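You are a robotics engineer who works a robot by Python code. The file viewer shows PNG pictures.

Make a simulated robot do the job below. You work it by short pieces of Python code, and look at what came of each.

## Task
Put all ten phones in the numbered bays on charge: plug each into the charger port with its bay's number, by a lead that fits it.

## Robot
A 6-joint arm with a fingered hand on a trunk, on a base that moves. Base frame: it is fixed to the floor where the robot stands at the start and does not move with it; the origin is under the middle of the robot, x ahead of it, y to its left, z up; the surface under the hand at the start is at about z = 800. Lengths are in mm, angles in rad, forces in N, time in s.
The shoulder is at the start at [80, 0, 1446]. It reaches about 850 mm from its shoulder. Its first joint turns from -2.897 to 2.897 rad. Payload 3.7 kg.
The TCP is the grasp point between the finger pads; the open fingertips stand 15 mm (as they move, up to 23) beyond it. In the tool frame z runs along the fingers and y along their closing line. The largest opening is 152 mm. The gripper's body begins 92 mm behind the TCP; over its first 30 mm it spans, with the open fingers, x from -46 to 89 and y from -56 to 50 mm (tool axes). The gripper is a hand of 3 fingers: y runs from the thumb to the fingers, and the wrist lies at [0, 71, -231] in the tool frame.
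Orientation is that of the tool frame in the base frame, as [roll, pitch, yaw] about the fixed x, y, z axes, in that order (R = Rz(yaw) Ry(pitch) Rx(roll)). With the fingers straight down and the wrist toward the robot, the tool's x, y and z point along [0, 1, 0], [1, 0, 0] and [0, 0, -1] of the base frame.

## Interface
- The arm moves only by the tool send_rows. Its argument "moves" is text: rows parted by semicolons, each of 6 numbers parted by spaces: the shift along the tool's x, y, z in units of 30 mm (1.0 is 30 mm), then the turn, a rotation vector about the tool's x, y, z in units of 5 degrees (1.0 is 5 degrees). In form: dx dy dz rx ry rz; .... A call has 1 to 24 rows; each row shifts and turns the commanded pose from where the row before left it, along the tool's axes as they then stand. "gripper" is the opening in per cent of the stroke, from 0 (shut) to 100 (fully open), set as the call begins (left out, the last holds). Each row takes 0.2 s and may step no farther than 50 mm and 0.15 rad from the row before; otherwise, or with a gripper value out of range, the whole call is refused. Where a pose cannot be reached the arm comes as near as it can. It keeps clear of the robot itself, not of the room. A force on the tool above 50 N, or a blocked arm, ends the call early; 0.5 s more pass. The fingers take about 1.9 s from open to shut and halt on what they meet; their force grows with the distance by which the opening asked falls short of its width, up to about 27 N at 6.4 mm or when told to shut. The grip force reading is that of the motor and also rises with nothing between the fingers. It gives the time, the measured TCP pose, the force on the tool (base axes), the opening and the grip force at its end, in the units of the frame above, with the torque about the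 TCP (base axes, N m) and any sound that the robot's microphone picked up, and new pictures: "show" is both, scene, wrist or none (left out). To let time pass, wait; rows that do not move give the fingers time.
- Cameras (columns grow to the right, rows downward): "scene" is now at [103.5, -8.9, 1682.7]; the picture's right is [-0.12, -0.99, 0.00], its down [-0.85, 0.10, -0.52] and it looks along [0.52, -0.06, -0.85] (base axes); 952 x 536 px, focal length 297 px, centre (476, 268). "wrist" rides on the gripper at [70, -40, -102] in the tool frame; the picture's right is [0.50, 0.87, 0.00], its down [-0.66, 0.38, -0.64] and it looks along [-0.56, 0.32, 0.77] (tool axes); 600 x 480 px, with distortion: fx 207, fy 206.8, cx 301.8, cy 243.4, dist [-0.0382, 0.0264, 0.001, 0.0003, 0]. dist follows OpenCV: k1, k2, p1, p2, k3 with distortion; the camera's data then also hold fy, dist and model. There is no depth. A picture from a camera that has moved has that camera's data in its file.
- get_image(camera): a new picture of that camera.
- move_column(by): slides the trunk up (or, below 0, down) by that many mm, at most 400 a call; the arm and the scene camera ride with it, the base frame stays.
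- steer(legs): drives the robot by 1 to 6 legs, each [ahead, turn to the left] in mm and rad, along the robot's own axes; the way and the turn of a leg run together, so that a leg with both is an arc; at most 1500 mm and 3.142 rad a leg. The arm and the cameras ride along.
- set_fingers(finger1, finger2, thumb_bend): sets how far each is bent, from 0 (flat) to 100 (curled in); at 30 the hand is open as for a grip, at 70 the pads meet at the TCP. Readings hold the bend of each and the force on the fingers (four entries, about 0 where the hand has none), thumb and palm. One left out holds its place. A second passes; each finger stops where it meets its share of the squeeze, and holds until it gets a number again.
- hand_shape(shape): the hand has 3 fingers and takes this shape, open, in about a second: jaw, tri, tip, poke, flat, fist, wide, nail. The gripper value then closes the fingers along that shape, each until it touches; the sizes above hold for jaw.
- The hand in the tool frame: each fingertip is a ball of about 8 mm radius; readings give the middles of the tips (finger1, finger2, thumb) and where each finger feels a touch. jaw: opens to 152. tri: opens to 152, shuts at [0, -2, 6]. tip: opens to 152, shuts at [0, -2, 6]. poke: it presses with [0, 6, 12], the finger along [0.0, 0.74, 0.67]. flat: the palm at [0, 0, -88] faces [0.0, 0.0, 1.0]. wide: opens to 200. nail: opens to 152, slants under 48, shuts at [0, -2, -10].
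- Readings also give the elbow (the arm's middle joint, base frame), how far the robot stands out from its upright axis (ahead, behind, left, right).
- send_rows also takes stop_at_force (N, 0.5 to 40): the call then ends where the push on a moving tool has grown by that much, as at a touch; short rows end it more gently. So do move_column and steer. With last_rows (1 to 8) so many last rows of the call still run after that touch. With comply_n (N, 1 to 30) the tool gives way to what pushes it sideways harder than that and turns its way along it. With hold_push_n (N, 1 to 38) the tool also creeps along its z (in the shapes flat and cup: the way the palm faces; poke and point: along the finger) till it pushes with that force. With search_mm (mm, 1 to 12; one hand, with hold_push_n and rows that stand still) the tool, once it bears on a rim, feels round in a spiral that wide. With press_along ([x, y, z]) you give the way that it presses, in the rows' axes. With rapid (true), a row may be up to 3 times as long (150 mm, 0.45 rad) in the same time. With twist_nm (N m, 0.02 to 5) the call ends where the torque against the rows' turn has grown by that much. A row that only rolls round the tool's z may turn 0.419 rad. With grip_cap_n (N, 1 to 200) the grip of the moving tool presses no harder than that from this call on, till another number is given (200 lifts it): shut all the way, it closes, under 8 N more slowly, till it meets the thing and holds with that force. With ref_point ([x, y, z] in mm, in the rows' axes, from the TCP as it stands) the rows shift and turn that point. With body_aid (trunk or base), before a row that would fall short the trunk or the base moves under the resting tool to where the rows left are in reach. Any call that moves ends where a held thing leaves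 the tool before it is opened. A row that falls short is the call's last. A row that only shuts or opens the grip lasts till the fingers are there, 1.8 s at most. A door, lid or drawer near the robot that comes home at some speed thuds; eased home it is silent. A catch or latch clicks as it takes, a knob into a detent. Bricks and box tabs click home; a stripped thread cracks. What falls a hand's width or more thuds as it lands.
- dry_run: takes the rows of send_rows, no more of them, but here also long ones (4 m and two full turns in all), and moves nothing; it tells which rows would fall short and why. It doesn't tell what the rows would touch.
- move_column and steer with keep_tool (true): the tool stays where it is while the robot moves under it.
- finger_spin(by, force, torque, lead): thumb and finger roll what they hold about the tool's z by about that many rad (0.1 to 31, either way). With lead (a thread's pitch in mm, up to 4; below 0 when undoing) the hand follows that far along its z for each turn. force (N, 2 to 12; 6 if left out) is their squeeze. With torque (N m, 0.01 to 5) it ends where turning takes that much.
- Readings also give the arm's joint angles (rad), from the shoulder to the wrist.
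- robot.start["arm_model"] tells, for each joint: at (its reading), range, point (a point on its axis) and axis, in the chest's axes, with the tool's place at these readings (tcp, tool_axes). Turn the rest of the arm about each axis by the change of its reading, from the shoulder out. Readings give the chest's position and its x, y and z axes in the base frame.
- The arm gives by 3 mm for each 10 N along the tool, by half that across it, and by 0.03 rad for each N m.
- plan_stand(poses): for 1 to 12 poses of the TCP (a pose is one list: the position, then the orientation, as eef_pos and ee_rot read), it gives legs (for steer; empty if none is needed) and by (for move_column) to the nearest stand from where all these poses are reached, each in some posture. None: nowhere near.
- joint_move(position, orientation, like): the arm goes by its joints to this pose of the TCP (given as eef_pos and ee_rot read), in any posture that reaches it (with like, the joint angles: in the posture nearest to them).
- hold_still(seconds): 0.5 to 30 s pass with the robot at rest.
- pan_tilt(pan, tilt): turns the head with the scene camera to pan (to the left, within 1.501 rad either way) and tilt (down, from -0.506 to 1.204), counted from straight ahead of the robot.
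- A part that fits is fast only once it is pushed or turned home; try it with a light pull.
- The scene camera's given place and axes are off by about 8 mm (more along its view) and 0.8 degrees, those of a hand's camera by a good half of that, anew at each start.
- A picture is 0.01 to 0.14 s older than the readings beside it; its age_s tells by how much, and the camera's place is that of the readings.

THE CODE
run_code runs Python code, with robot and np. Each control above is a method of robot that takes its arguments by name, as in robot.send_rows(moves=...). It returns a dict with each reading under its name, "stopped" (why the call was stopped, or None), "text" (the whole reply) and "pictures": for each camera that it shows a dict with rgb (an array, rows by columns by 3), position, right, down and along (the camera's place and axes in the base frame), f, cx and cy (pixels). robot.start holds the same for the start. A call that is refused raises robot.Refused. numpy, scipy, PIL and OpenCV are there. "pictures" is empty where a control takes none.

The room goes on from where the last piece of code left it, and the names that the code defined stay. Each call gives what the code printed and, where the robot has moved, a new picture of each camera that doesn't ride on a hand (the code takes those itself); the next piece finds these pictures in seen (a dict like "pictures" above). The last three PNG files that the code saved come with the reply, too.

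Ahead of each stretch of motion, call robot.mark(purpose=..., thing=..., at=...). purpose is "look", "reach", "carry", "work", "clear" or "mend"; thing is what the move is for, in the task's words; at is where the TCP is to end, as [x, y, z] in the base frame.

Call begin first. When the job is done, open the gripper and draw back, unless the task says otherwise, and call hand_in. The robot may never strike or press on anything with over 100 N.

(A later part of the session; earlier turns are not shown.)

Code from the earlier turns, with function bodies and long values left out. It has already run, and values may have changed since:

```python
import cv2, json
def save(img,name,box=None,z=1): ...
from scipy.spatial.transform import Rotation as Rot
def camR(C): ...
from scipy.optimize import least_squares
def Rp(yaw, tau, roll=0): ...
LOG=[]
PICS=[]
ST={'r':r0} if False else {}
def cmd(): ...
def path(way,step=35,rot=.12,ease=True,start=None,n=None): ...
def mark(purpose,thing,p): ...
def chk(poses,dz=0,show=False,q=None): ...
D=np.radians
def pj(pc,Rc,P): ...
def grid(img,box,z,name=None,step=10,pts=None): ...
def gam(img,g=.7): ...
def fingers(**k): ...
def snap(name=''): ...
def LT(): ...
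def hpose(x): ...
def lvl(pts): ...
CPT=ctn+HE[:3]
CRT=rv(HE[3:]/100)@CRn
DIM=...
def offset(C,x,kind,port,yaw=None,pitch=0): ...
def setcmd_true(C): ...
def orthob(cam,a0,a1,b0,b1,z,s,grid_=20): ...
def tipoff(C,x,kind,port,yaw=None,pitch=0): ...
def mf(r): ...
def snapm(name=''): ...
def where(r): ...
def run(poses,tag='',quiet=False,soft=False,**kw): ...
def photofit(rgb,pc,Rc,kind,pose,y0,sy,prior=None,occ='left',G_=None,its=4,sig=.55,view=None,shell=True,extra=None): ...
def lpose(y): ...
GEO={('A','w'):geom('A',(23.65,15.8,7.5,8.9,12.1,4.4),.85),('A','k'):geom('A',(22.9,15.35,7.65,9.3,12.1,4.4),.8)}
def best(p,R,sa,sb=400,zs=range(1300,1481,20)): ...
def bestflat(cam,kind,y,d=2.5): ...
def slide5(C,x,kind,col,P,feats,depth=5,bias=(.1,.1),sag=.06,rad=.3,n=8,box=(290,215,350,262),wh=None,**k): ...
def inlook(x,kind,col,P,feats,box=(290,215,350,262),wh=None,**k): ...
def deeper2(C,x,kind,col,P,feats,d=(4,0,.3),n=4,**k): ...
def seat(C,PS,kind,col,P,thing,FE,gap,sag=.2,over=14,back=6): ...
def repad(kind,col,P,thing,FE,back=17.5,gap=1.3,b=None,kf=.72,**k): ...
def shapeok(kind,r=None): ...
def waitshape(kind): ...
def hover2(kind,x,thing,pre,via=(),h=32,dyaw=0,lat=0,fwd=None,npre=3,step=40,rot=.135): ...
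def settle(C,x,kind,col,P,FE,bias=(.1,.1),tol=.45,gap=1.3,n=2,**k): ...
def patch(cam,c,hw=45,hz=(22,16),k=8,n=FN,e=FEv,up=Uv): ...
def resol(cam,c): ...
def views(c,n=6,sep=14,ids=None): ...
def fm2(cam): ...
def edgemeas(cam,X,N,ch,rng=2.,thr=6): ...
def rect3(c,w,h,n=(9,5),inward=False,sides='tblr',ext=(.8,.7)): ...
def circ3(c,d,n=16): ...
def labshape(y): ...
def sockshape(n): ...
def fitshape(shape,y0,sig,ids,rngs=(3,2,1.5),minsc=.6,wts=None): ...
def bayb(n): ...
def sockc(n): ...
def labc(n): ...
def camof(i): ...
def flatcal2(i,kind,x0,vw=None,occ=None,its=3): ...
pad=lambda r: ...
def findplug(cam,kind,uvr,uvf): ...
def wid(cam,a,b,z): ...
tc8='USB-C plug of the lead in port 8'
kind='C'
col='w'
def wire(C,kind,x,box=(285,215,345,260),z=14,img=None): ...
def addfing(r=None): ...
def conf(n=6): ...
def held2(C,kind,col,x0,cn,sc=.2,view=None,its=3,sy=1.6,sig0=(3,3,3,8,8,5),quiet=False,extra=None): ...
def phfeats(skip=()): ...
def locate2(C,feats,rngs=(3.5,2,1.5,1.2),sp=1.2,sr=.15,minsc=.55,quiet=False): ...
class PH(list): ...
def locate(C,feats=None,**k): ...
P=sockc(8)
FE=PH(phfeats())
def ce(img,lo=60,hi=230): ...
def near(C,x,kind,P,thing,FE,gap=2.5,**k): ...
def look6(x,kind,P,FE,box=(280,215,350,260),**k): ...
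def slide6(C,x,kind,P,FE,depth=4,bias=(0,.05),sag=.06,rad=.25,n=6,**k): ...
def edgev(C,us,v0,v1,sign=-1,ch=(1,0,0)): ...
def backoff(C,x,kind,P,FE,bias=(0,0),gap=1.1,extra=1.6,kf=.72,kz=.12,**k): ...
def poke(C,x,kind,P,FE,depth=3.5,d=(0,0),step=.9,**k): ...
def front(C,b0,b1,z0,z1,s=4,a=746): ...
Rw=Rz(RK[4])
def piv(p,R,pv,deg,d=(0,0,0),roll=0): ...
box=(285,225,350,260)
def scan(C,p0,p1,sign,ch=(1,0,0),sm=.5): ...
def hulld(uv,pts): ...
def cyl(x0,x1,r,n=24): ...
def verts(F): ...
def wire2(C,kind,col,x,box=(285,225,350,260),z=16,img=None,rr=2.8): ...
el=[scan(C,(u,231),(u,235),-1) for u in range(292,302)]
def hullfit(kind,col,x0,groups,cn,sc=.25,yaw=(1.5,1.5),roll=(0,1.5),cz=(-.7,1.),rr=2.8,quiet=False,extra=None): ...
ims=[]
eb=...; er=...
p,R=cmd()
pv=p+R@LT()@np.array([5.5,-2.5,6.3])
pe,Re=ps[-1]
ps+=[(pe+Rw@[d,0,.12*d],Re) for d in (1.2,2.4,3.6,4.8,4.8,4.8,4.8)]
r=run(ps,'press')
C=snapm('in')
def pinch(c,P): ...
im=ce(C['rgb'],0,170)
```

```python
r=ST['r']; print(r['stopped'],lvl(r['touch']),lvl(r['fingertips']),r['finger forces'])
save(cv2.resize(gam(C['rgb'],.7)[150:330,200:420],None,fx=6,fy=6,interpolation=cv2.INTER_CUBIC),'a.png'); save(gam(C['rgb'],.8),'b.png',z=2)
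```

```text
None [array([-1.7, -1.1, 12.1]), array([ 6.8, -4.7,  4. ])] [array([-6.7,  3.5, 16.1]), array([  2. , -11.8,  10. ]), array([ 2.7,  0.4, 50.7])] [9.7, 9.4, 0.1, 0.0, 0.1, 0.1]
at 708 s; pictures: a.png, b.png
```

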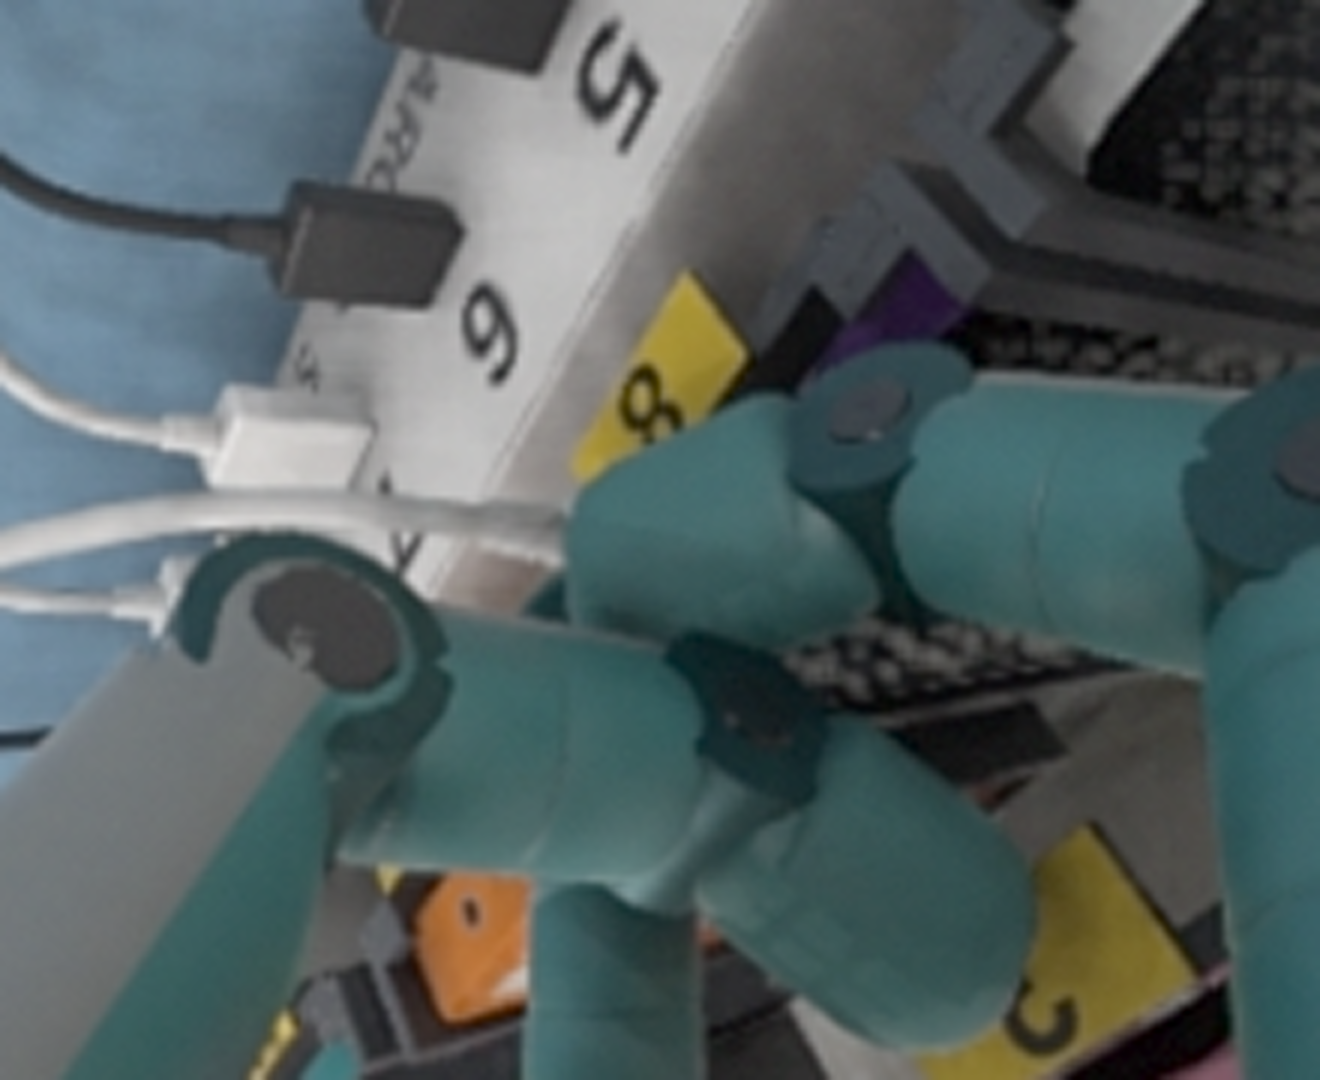

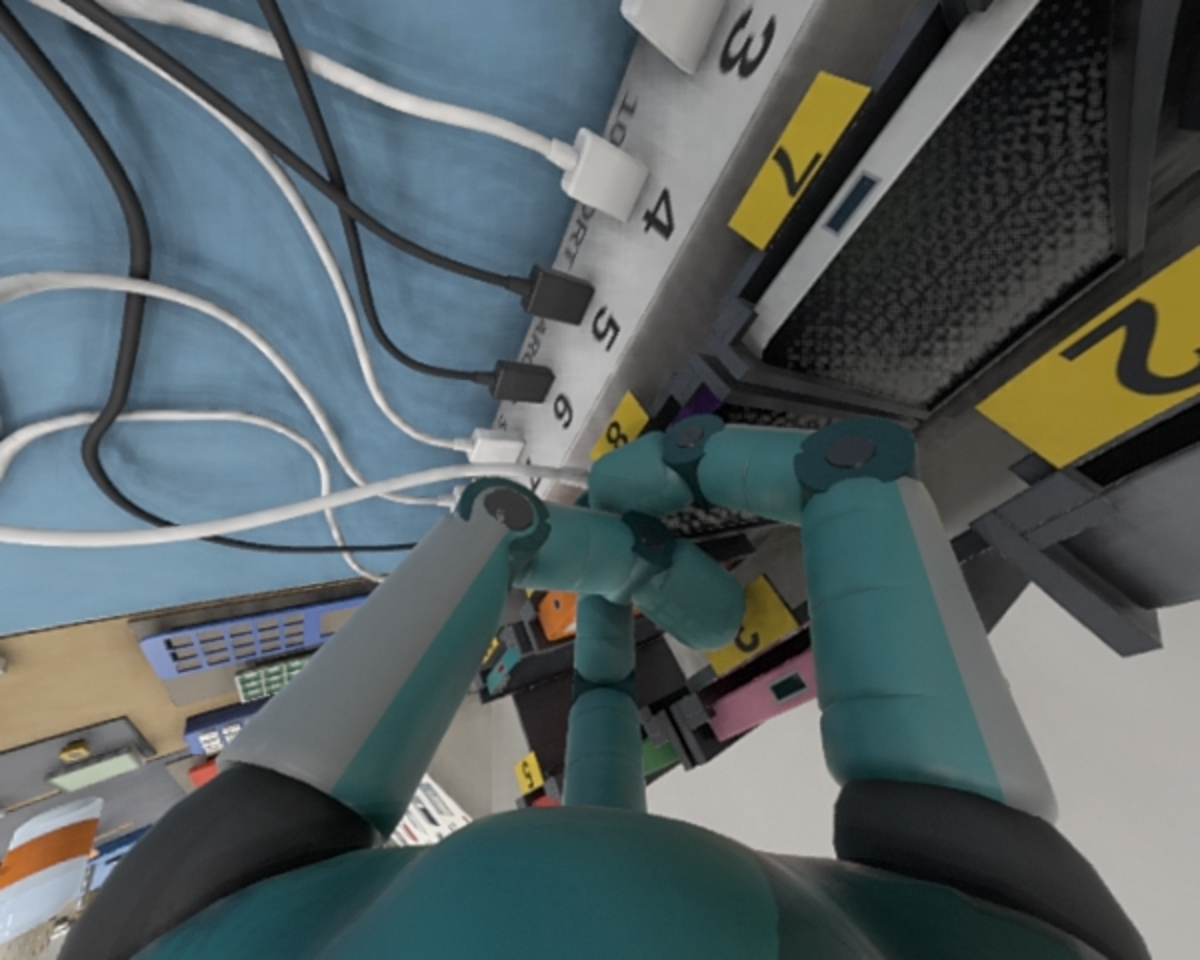

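```python
def xworld(C,p,R):
    Tt=C['T']; pl=LT().T@Tt[1].T@(p-Tt[0]); e=Rot.from_matrix(LT().T@Tt[1].T@R).as_euler('ZYX',degrees=True); return np.r_[pl,e[0],-e[1],e[2]]
def insock(P,gap,yaw=0,pitch=0,roll=0):
    R=Rw@Rot.from_euler('ZYX',[yaw,-pitch,roll],degrees=True).as_matrix(); return P-R[:,0]*gap,R
bx=(255,215,335,262); im=gam(C['rgb'],.8)
ims=[wire2(C,kind,col,xworld(C,*insock(P,g,yw,pt)),box=bx,z=9,img=im) for g,yw,pt in((3.4,0,0),(3.4,-8,-10),(.5,0,0))]+[grid(im,bx,9)]
save(np.vstack([np.hstack(ims[:2]),np.hstack(ims[2:])]),'a.png')
for t in ST['r']['fingertips'][:2]: print((Rw.T@(C['T'][0]+C['T'][1]@np.array(t)-P)).round(1))
for t in ST['r']['touch'][:2]: print((Rw.T@(C['T'][0]+C['T'][1]@np.array(t)-P)).round(1))
```

```text
[-23.8   5.   11.5]
[-16.2 -10.9   5.5]
[-19.1   0.1   7.5]
[-10.8  -4.2  -0.6]
at 708 s; pictures: a.png
```

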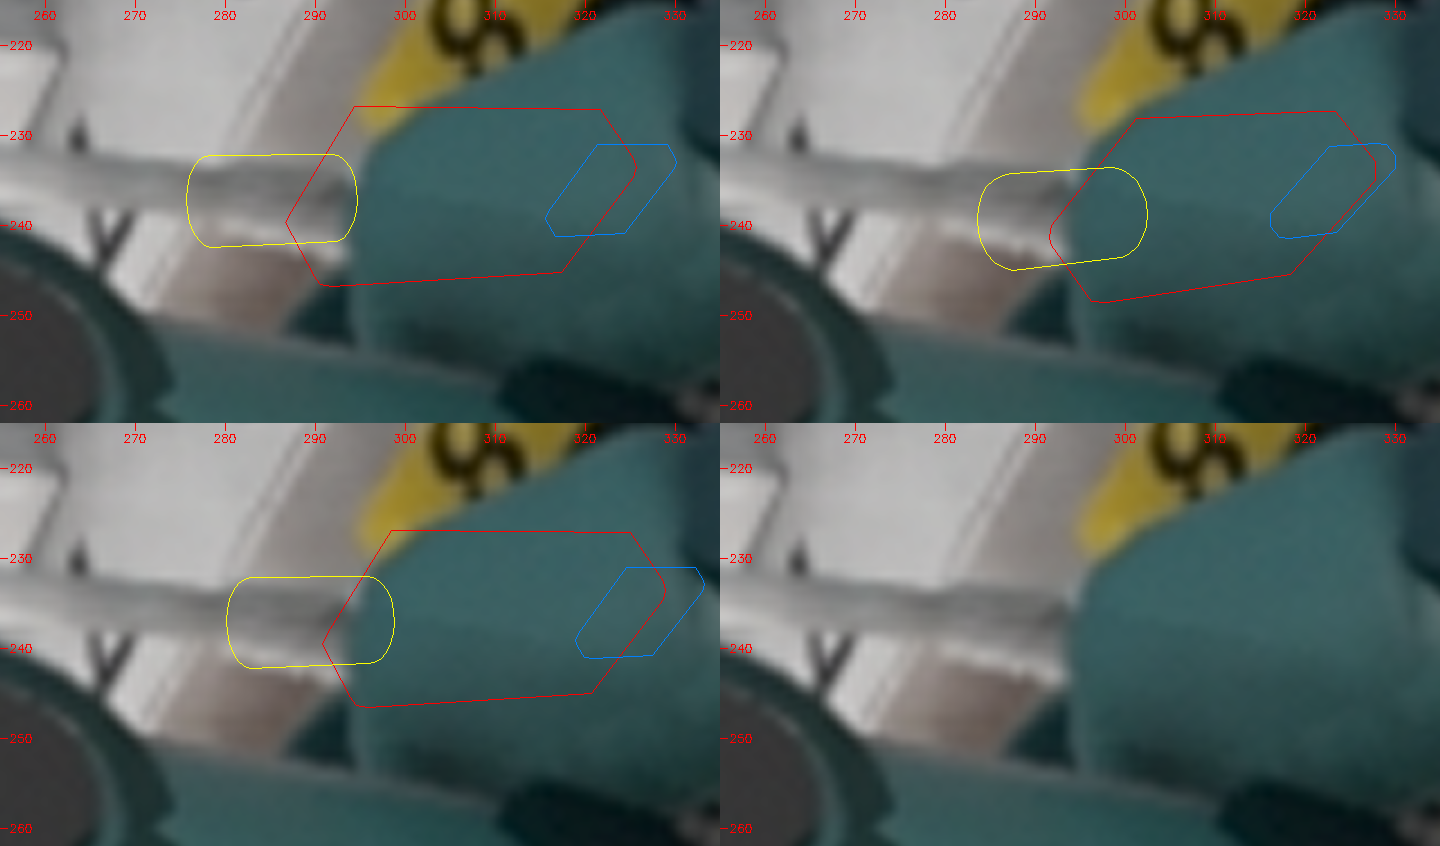

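```python
setcmd_true(C); p,R=cmd(); mark('mend',tc8,p+[-45,0,0])
r=run(path([(p+[-12,0,1],R),(p+[-45,0,-6],R)],step=8),'back'); print(lvl(r.get('touch') or []),lvl(r['fingertips']))
C=snap('skew'); save(cv2.resize(gam(C['rgb'],.7)[150:330,200:420],None,fx=6,fy=6,interpolation=cv2.INTER_CUBIC),'a.png'); save(gam(C['rgb'],.8),'b.png',z=2)
```

```text
{'stopped in row 3': 'the held thing left the tool; the commanded pose is now the measured one'}
back t 709.3 stop stopped in row 3: the held thing left the tool; the commanded pose is now the measured one p [723.3  429.57 902.  ] err [0. 0. 0.] rerr [0. 0. 0.] F [-0.21  0.54  0.5 ] ff [0.0, 0.0, 0.0, 0.0, 0.0, 0.0] zc 1471.8
Traceback (most recent call last):
  File "code386", line 2, in <module>
    r=run(path([(p+[-12,0,1],R),(p+[-45,0,-6],R)],step=8),'back'); print(lvl(r.get('touch') or []),lvl(r['fingertips']))
  File "code197", line 15, in run
    if short or not ('stop_at_force' in kw or soft): raise Short(r['stopped'] or 'short')
                                                     ^^^^^^^^^^^^^^^^^^^^^^^^^^^^^^^^^^^^
Short: stopped in row 3: the held thing left the tool; the commanded pose is now the measured one
at 710 s; pictures: scene
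```

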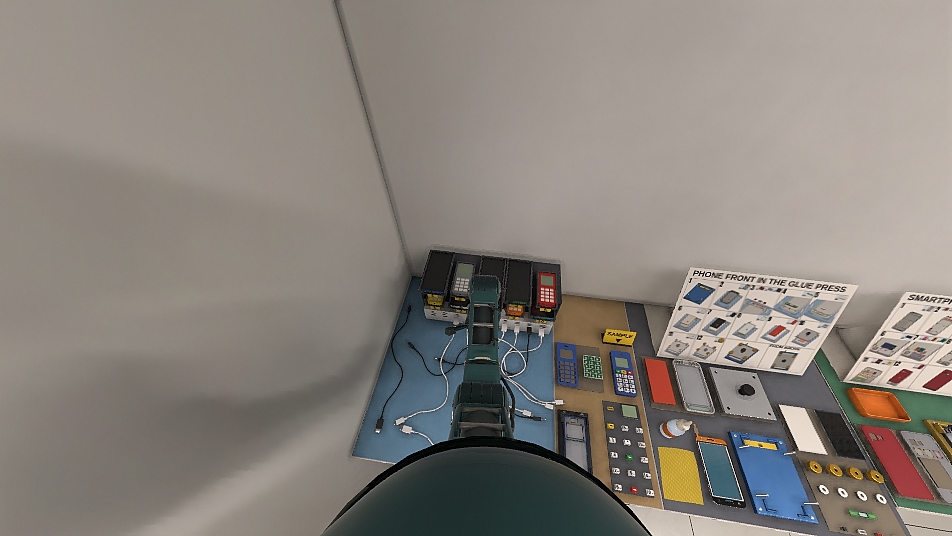

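```python
r=ST['r']; print(r.get('heard'),r['bend'],lvl(r['fingertips']))
C=snapm('lost'); save(gam(C['rgb'],.8),'b.png',z=2)
save(orthob(seen['scene'],330,780,170,740,806,2),'a.png')
```

```text
None [76.0, 76.0, 100.0] [array([-2.9,  6.8, 12.1]), array([-3.3, -8. , 13.3]), array([ 4.6,  0. , 49.9])]
at 710 s; pictures: b.png, a.png
```

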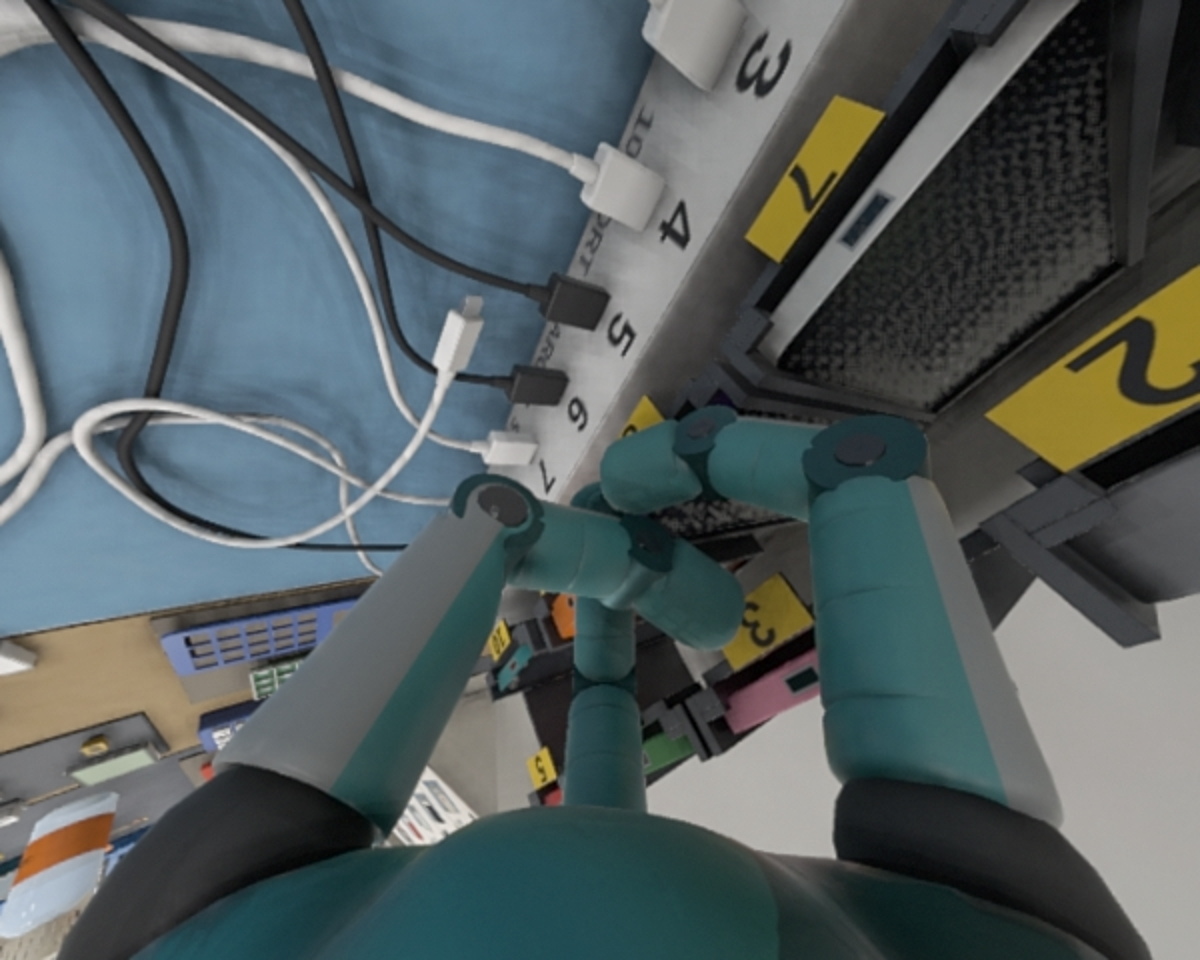

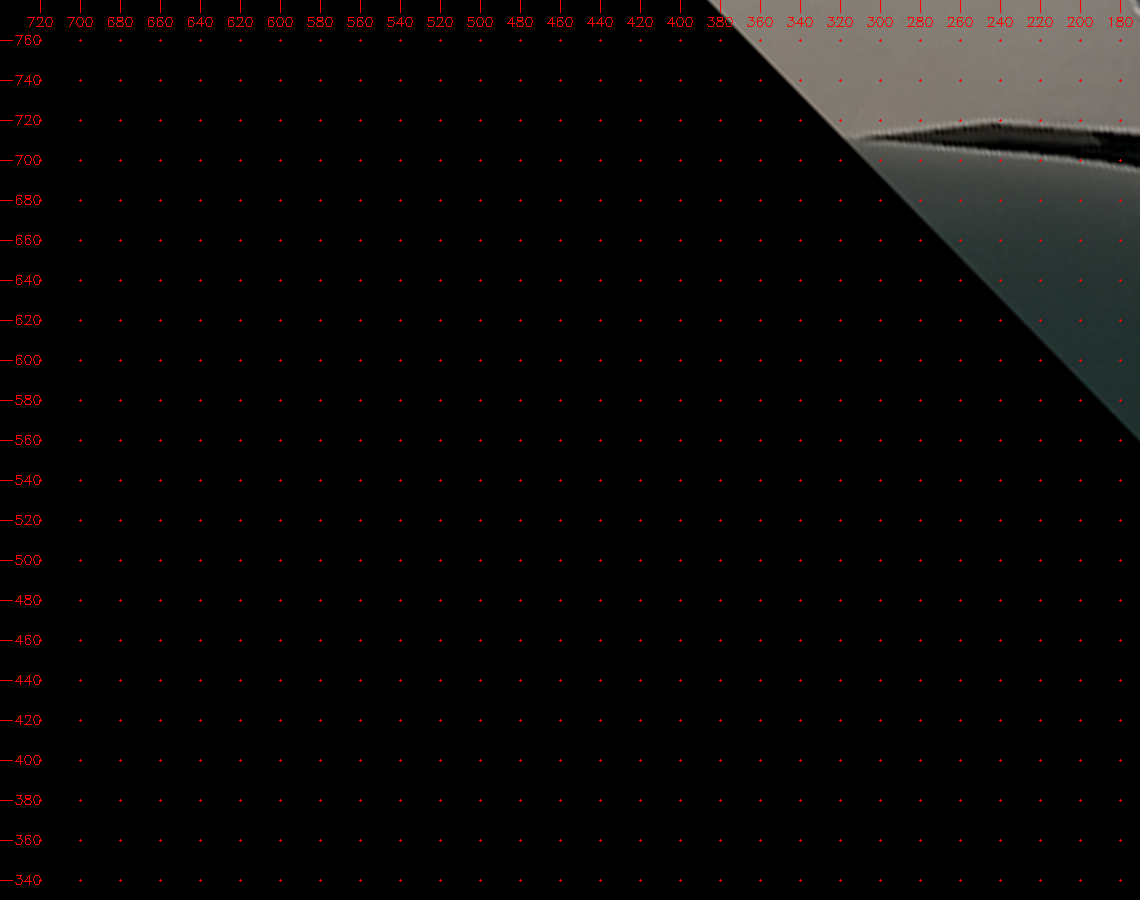

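```python
C=snapm('lost'); locate(C,FE,quiet=True)
save(grid(gam(C['rgb'],.8),(195,130,285,230),9),'a.png')
```

```text
at 710 s; pictures: a.png
```

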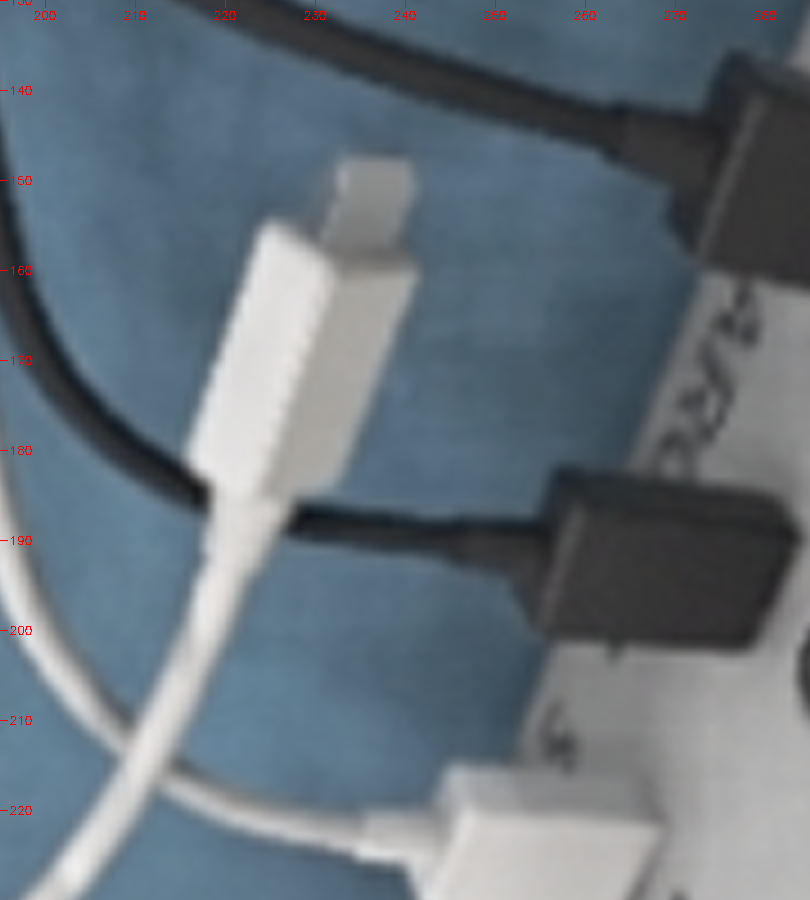

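```python
cam=C['cam']
def freefit(cam,kind,col,y0,its=4,sig=(8,8,8,25,25,30),show=True,C_=None):
    y0=np.array(y0,float); vw=[]
    y,sd,rms=photofit(cam['rgb'],cam['position'],camR(cam),kind,lpose,y0,np.array([.15,.15,.15,.6,.6,.8]),prior=lambda z:(z-y0)/np.array(sig),G_=GEO[kind,col],its=its,view=vw,occ=None)
    return y,rms,vw
def ptfit(cam,pts,y0):
    X=np.array([p for p,_ in pts],float); uv=np.array([q for _,q in pts],float)
    so=least_squares(lambda y:(pj(cam['position'],camR(cam),X@lpose(y)[1].T+y[:3])-uv).ravel(),np.array(y0,float)); print('pts',so.x.round(1),np.sqrt(np.mean(so.fun**2)).round(2)); return so.x
def wire3(cam,kind,col,p,R,box,z=9,img=None):
    im=grid(gam(cam['rgb'],.8) if img is None else img,box,z)
    for part,c_ in ((GEO[kind,col][0],(255,0,0)),(GEO[kind,col][1],(0,128,255))):
        for n_,Q in part:
            Qw=Q@R.T+p
            if abs(n_).sum()==1 and (R@n_)@(cam['position']-Qw.mean(0))>0: cv2.polylines(im,[((pj(cam['position'],camR(cam),Qw)-box[:2])*z).round().astype(np.int32)],True,c_,1)
    return im
W2,H2=5.6,2.9
for sy,nm in ((1,'wide face bright'),(0,'narrow face bright')):
    if sy: pts=[((-.3,W2,H2),(224.3,154.5)),((-.3,-W2,H2),(232,159.5)),((-.3,-W2,-H2),(241.3,159.5)),((-21.6,W2,H2),(215.7,180.3)),((-21.6,-W2,H2),(224.5,186)),((-21.6,-W2,-H2),(232.3,183.5))]
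    else: pts=[((-.3,W2,-H2),(224.3,154.5)),((-.3,W2,H2),(232,159.5)),((-.3,-W2,H2),(241.3,159.5)),((-21.6,W2,-H2),(215.7,180.3)),((-21.6,W2,H2),(224.5,186)),((-21.6,-W2,H2),(232.3,183.5))]
    y=ptfit(cam,pts,[700,440,836,95,0,-40 if sy else 40])
    if sy: ya=y
    else: yb=y
save(np.hstack([wire3(cam,kind,col,*lpose(y),(205,140,255,200),12) for y in (ya,yb)]),'a.png')
```

```text
pts [704.7 424.3 816.9  82.  -15.6 -70.7] 1.29
pts [701.2 431.2 829.7  84.3  -4.   35.6] 0.73
at 710 s; pictures: a.png
```

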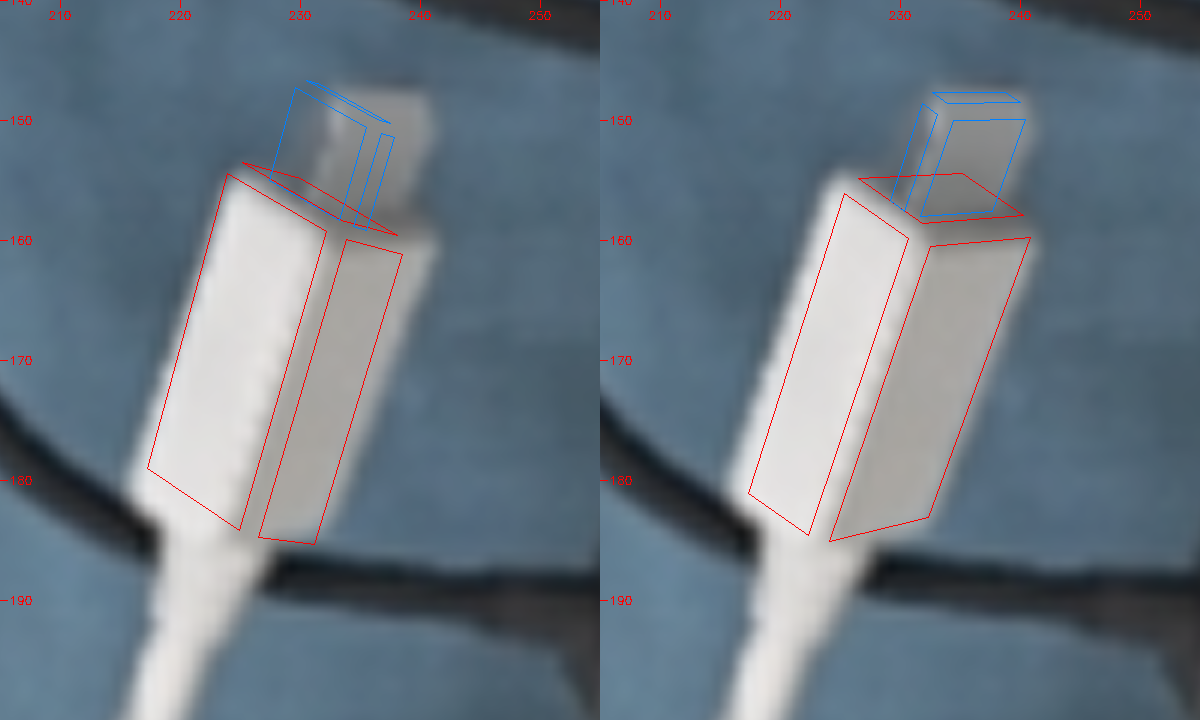

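```python
Cl=C
cp=cam['position']; ctr=yb[:3]-lpose(yb)[1][:,0]*11; s_=(838-cp[2])/(ctr[2]-cp[2]); ctr=cp+(ctr-cp)*s_; print(cp,ctr)
setcmd_true(C); R=Rp(D(-4),D(36)); G=ctr-R@np.array([0,-7.5,4.5]); H=G-R[:,2]*24; p=cmd()[0]
ps=path([(p+[-22,0,-4],cmd()[1]),(H+[0,0,8],R),(H,R)],step=16); print(G,H,chk(ps+[(G,R)])[:2])
mark('mend',tc8,G); r=run(ps,'hover',gripper=19,grip_cap_n=200)
r=fingers(finger1=68,finger2=68,thumb_bend=60.5); print(r['fingertips'])
C=snap('hover'); locate(C,PH(phfeats())); save(gam(C['rgb'],.8),'b.png',z=2)
print(pj(C['cam']['position'],camR(C['cam']),ctr[None]))
save(wire3(C['cam'],kind,col,cp+(yb[:3]-cp)*s_,lpose(yb)[1],(240,180,340,270),9),'a.png')
```

```text
[647.44 501.78 970.17] [697.3  424.64 838.  ]
[700.71 424.41 846.05] [686.64 425.39 865.47] (np.float64(0.642), np.float64(0.0))
hover t 711.5 stop None p [687.24 423.31 865.2 ] err [ 0.6  -2.08 -0.27] rerr [-0.29  0.   -0.12] F [ 0.31 -0.74 -0.3 ] ff [0.0, 0.0, 0.1, 0.0, 0.0, 0.1] zc 1471.8
fingers None [72.0, 72.0, 61.0] [(8.3, -0.7), (8.3, 0.2), (18.7, -0.4)] [0.0, 0.0, 0.0, 0.0, 0.0, 0.1]
[[7.2, 4.1, -0.7], [-7.2, 4.1, 0.2], [-0.2, -18.7, -0.4]]
locate2 [ 0.82  0.   -0.13 -0.07  0.05 -0.  ] sd [0.07 0.06 0.07] med 0.25 [('L4', 33), ('S4', 20), ('L7', 36), ('S7', 20), ('L8', 9), ('L9', 19), ('S9', 16), ('L10', 12), ('D3', 37), ('D4', 37), ('D5', 47), ('D9', 16), ('D10', 19)]
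[[290.67 200.74]]
at 713 s; pictures: scene, b.png, a.png
```

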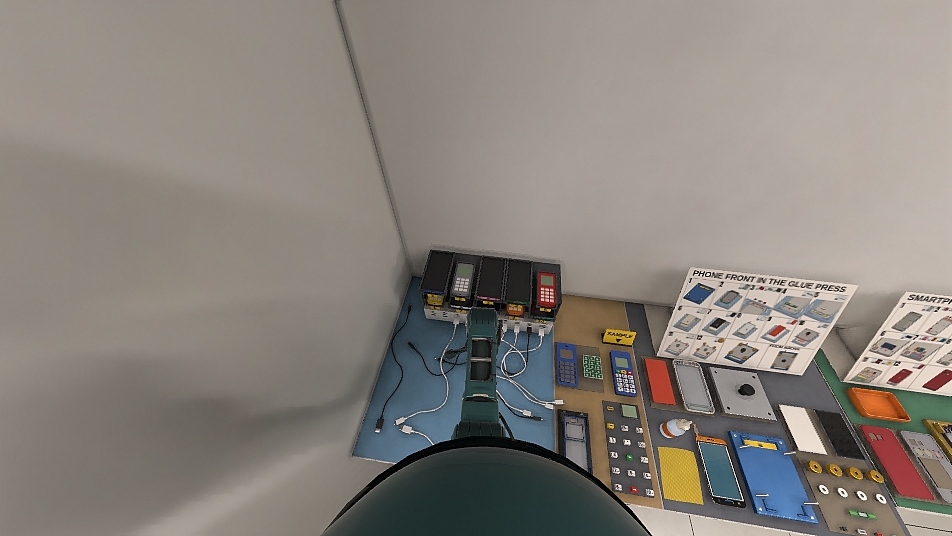

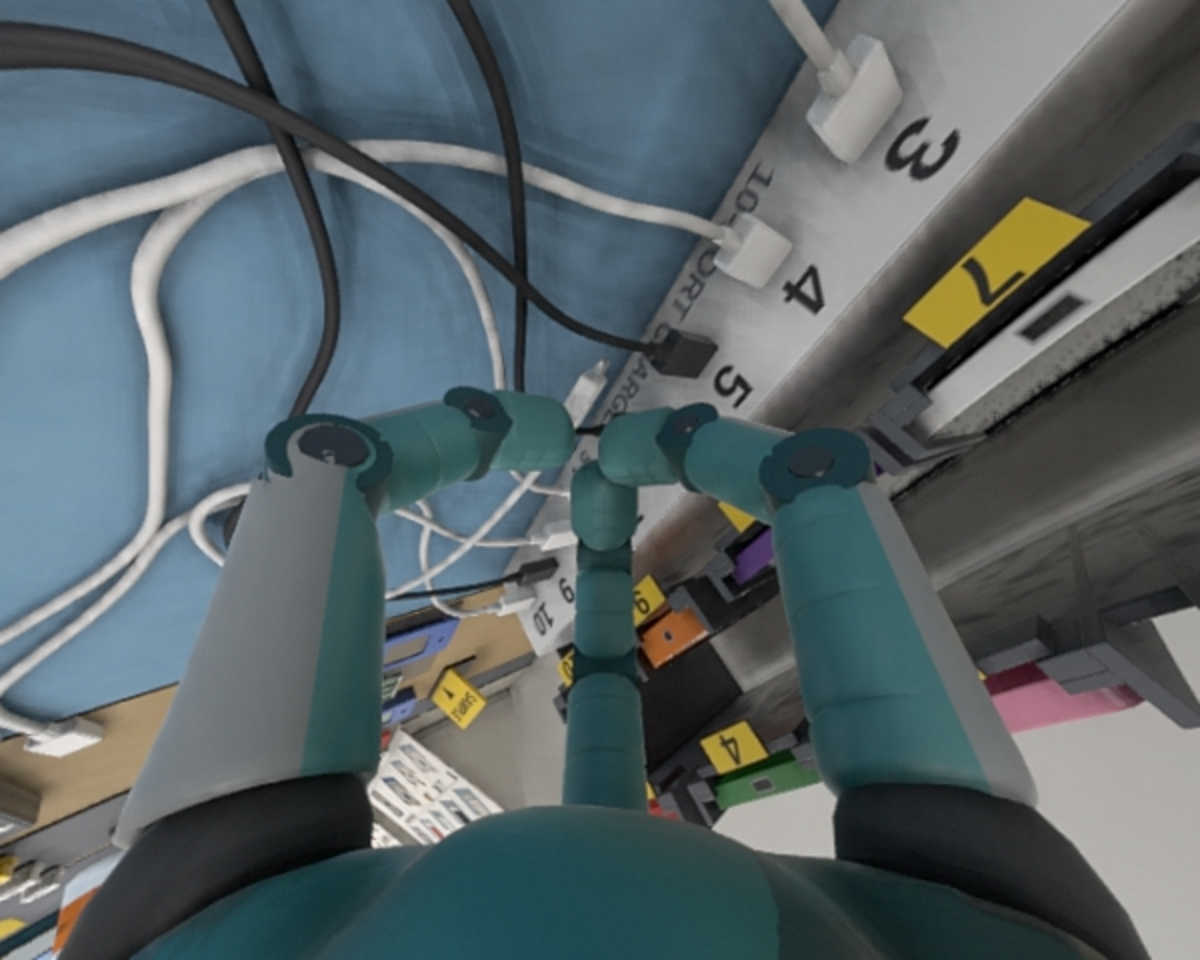

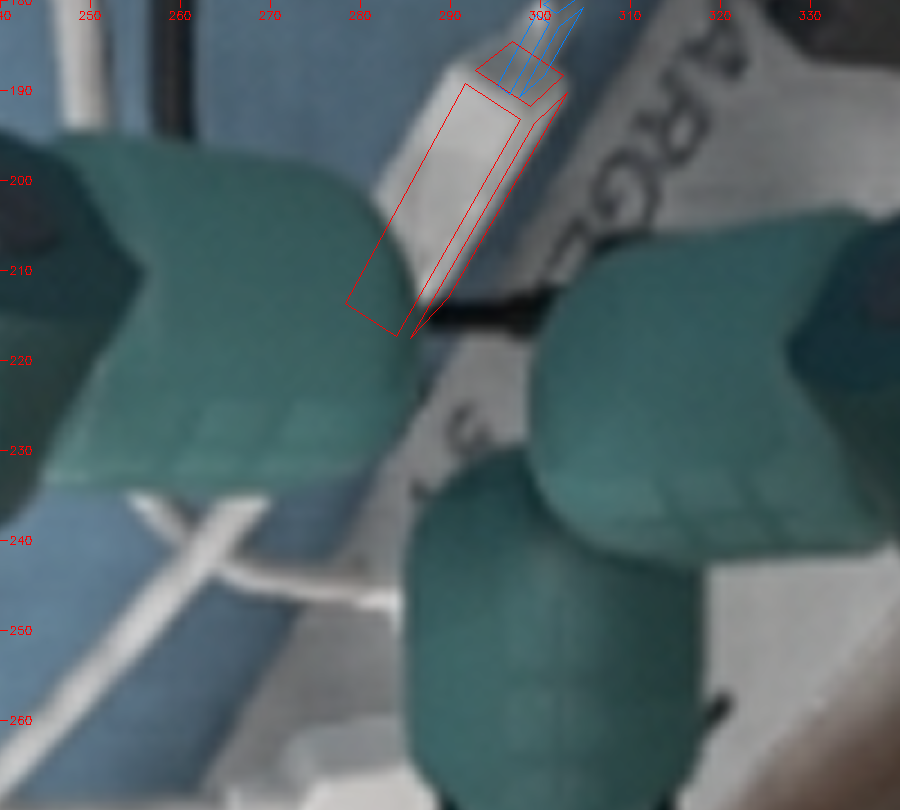

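```python
r=fingers(finger1=67,finger2=67,thumb_bend=58.5); print(r['fingertips'],r['bend'])
print([(l['bend'],l['fingertips']) for l in LOG if l.get('bend') and 61<l['bend'][0]<64.5 and l['bend'][2]>95][-4:])
```

```text
fingers None [67.0, 67.0, 58.0] [(14.8, 6.0), (14.2, 5.4), (31.0, 6.2)] [0.1, 0.1, 0.1, 0.0, 0.1, 0.0]
[[12.4, 8.0, 6.0], [-12.6, 6.6, 5.4], [0.3, -31.0, 6.2]] [67.0, 67.0, 58.0]
[([62.0, 62.0, 100.0], [[19.5, 11.6, 6.0], [-20.3, 11.6, 7.2], [-0.5, 29.2, -39.7]]), ([62.0, 62.0, 100.0], [[19.5, 11.6, 6.0], [-20.3, 11.6, 7.2], [-0.5, 29.2, -39.7]]), ([62.0, 62.0, 100.0], [[19.5, 11.6, 6.0], [-20.3, 11.6, 7.2], [-0.5, 29.2, -39.7]]), ([62.0, 62.0, 100.0], [[19.5, 11.6, 6.0], [-20.3, 11.6, 7.2], [-0.5, 29.2, -39.7]])]
at 714 s; pictures: scene
```

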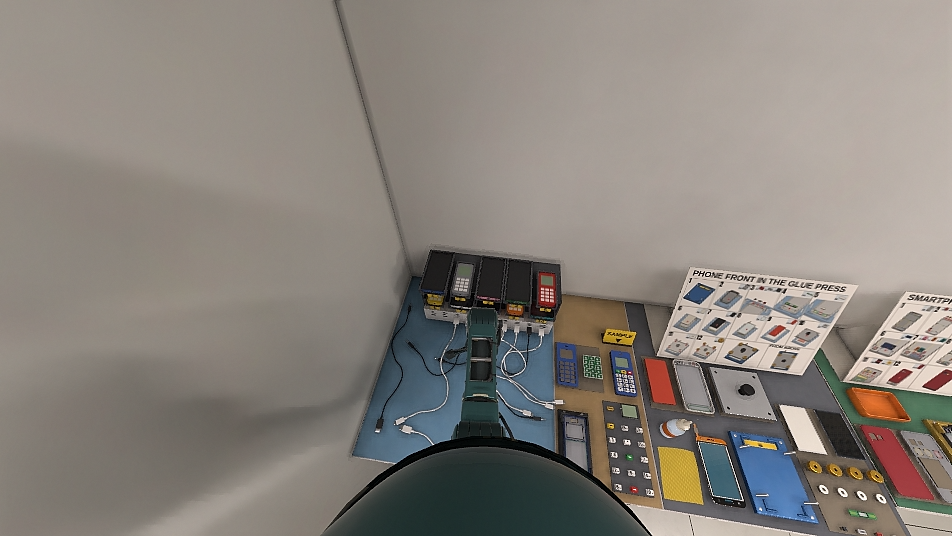

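```python
r=fingers(finger1=69.3,finger2=69.3,thumb_bend=60); print(r['fingertips'])
setcmd_true(C); ctr2=ctr+[-.8,1.2,0]; G=ctr2-R@np.array([0,-9.5,4.5])
r=run(path([(G-R[:,2]*10,R),(G,R)],step=7),'in',stop_at_force=4)
C=snap('around'); locate(C,PH(phfeats()),quiet=True); print(C['T'][0]-G,r['finger forces'],r.get('touch'))
save(wire3(C['cam'],kind,col,cp+(yb[:3]-cp)*s_+[-.8,1.2,0],lpose(yb)[1],(240,170,340,260),9),'a.png')
```

```text
fingers None [69.0, 69.0, 60.0] [(9.9, 5.6), (10.1, 5.8), (26.7, 5.9)] [0.0, 0.0, 0.1, 0.0, 0.0, 0.0]
[[8.7, 4.8, 5.6], [-8.9, 4.7, 5.8], [0.0, -26.7, 5.9]]
in t 716.1 stop None p [700.32 425.84 846.1 ] err [-1.21  0.35 -1.12] rerr [ 0.21 -0.26 -0.3 ] F [0.12 0.16 0.2 ] ff [0.0, 0.0, 0.0, 0.1, 0.0, 0.0] zc 1471.8
[-0.86  0.24 -0.2 ] [0.0, 0.0, 0.0, 0.1, 0.0, 0.0] None
at 716 s; pictures: scene, a.png
```

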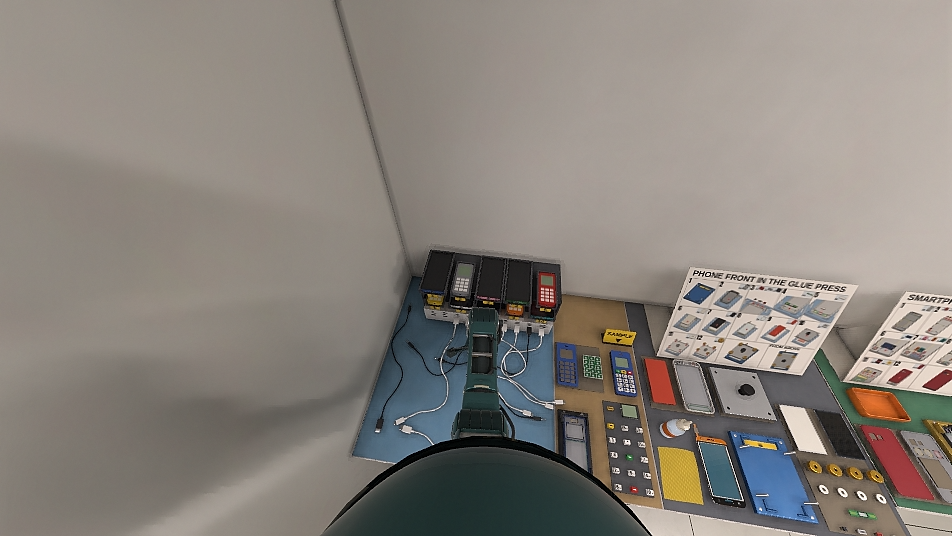

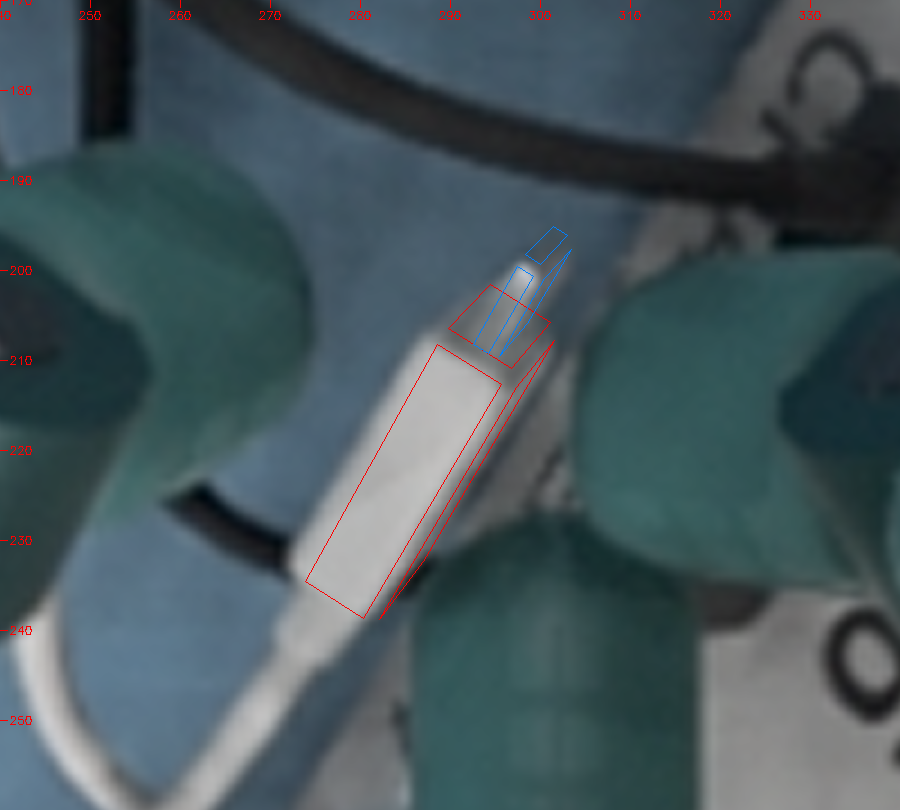

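```python
r=fingers(thumb_bend=72); print(r['fingertips'],r.get('touch'))
C=snap('closed'); save(grid(gam(C['rgb'],.8),(240,170,340,260),9),'a.png')
if r['finger forces'][4]>3 or r['finger forces'][2]>3:
    p,R=cmd(); mark('mend',tc8,p+[-25,0,30]); r=run(path([(p+[-3,0,14],R),(p+[-25,0,30],R)],step=11),'lift'); print(r['fingertips'],r.get('touch'))
    C=snap('lift'); save(gam(C['rgb'],.8),'b.png',z=2)
```

```text
fingers None [67.0, 67.0, 70.0] [(12.9, 7.5), (13.2, 7.5), (10.3, 7.8)] [12.1, 11.7, 0.0, 0.0, 23.8, 0.0]
[[11.2, 6.3, 7.5], [-11.2, 7.0, 7.5], [-0.1, -10.3, 7.8]] [[10.0, 1.8, 8.2], [-11.3, 0.7, 8.0], [-0.1, -5.0, 6.6]]
lift t 718.9 stop None p [677.53 425.13 877.8 ] err [ 1.   -0.36  0.58] rerr [ 0.21 -0.26 -0.3 ] F [ 0.06 -1.06  0.1 ] ff [12.9, 11.2, 0.0, 0.0, 22.4, 0.0] zc 1471.8
[[10.6, 6.9, 7.1], [-11.1, 6.3, 6.6], [-0.1, -10.0, 6.0]] [[9.3, 1.4, 6.0], [-10.4, 0.7, 6.2], [-1.5, -5.4, 6.0]]
at 719 s; pictures: scene, a.png, b.png
```

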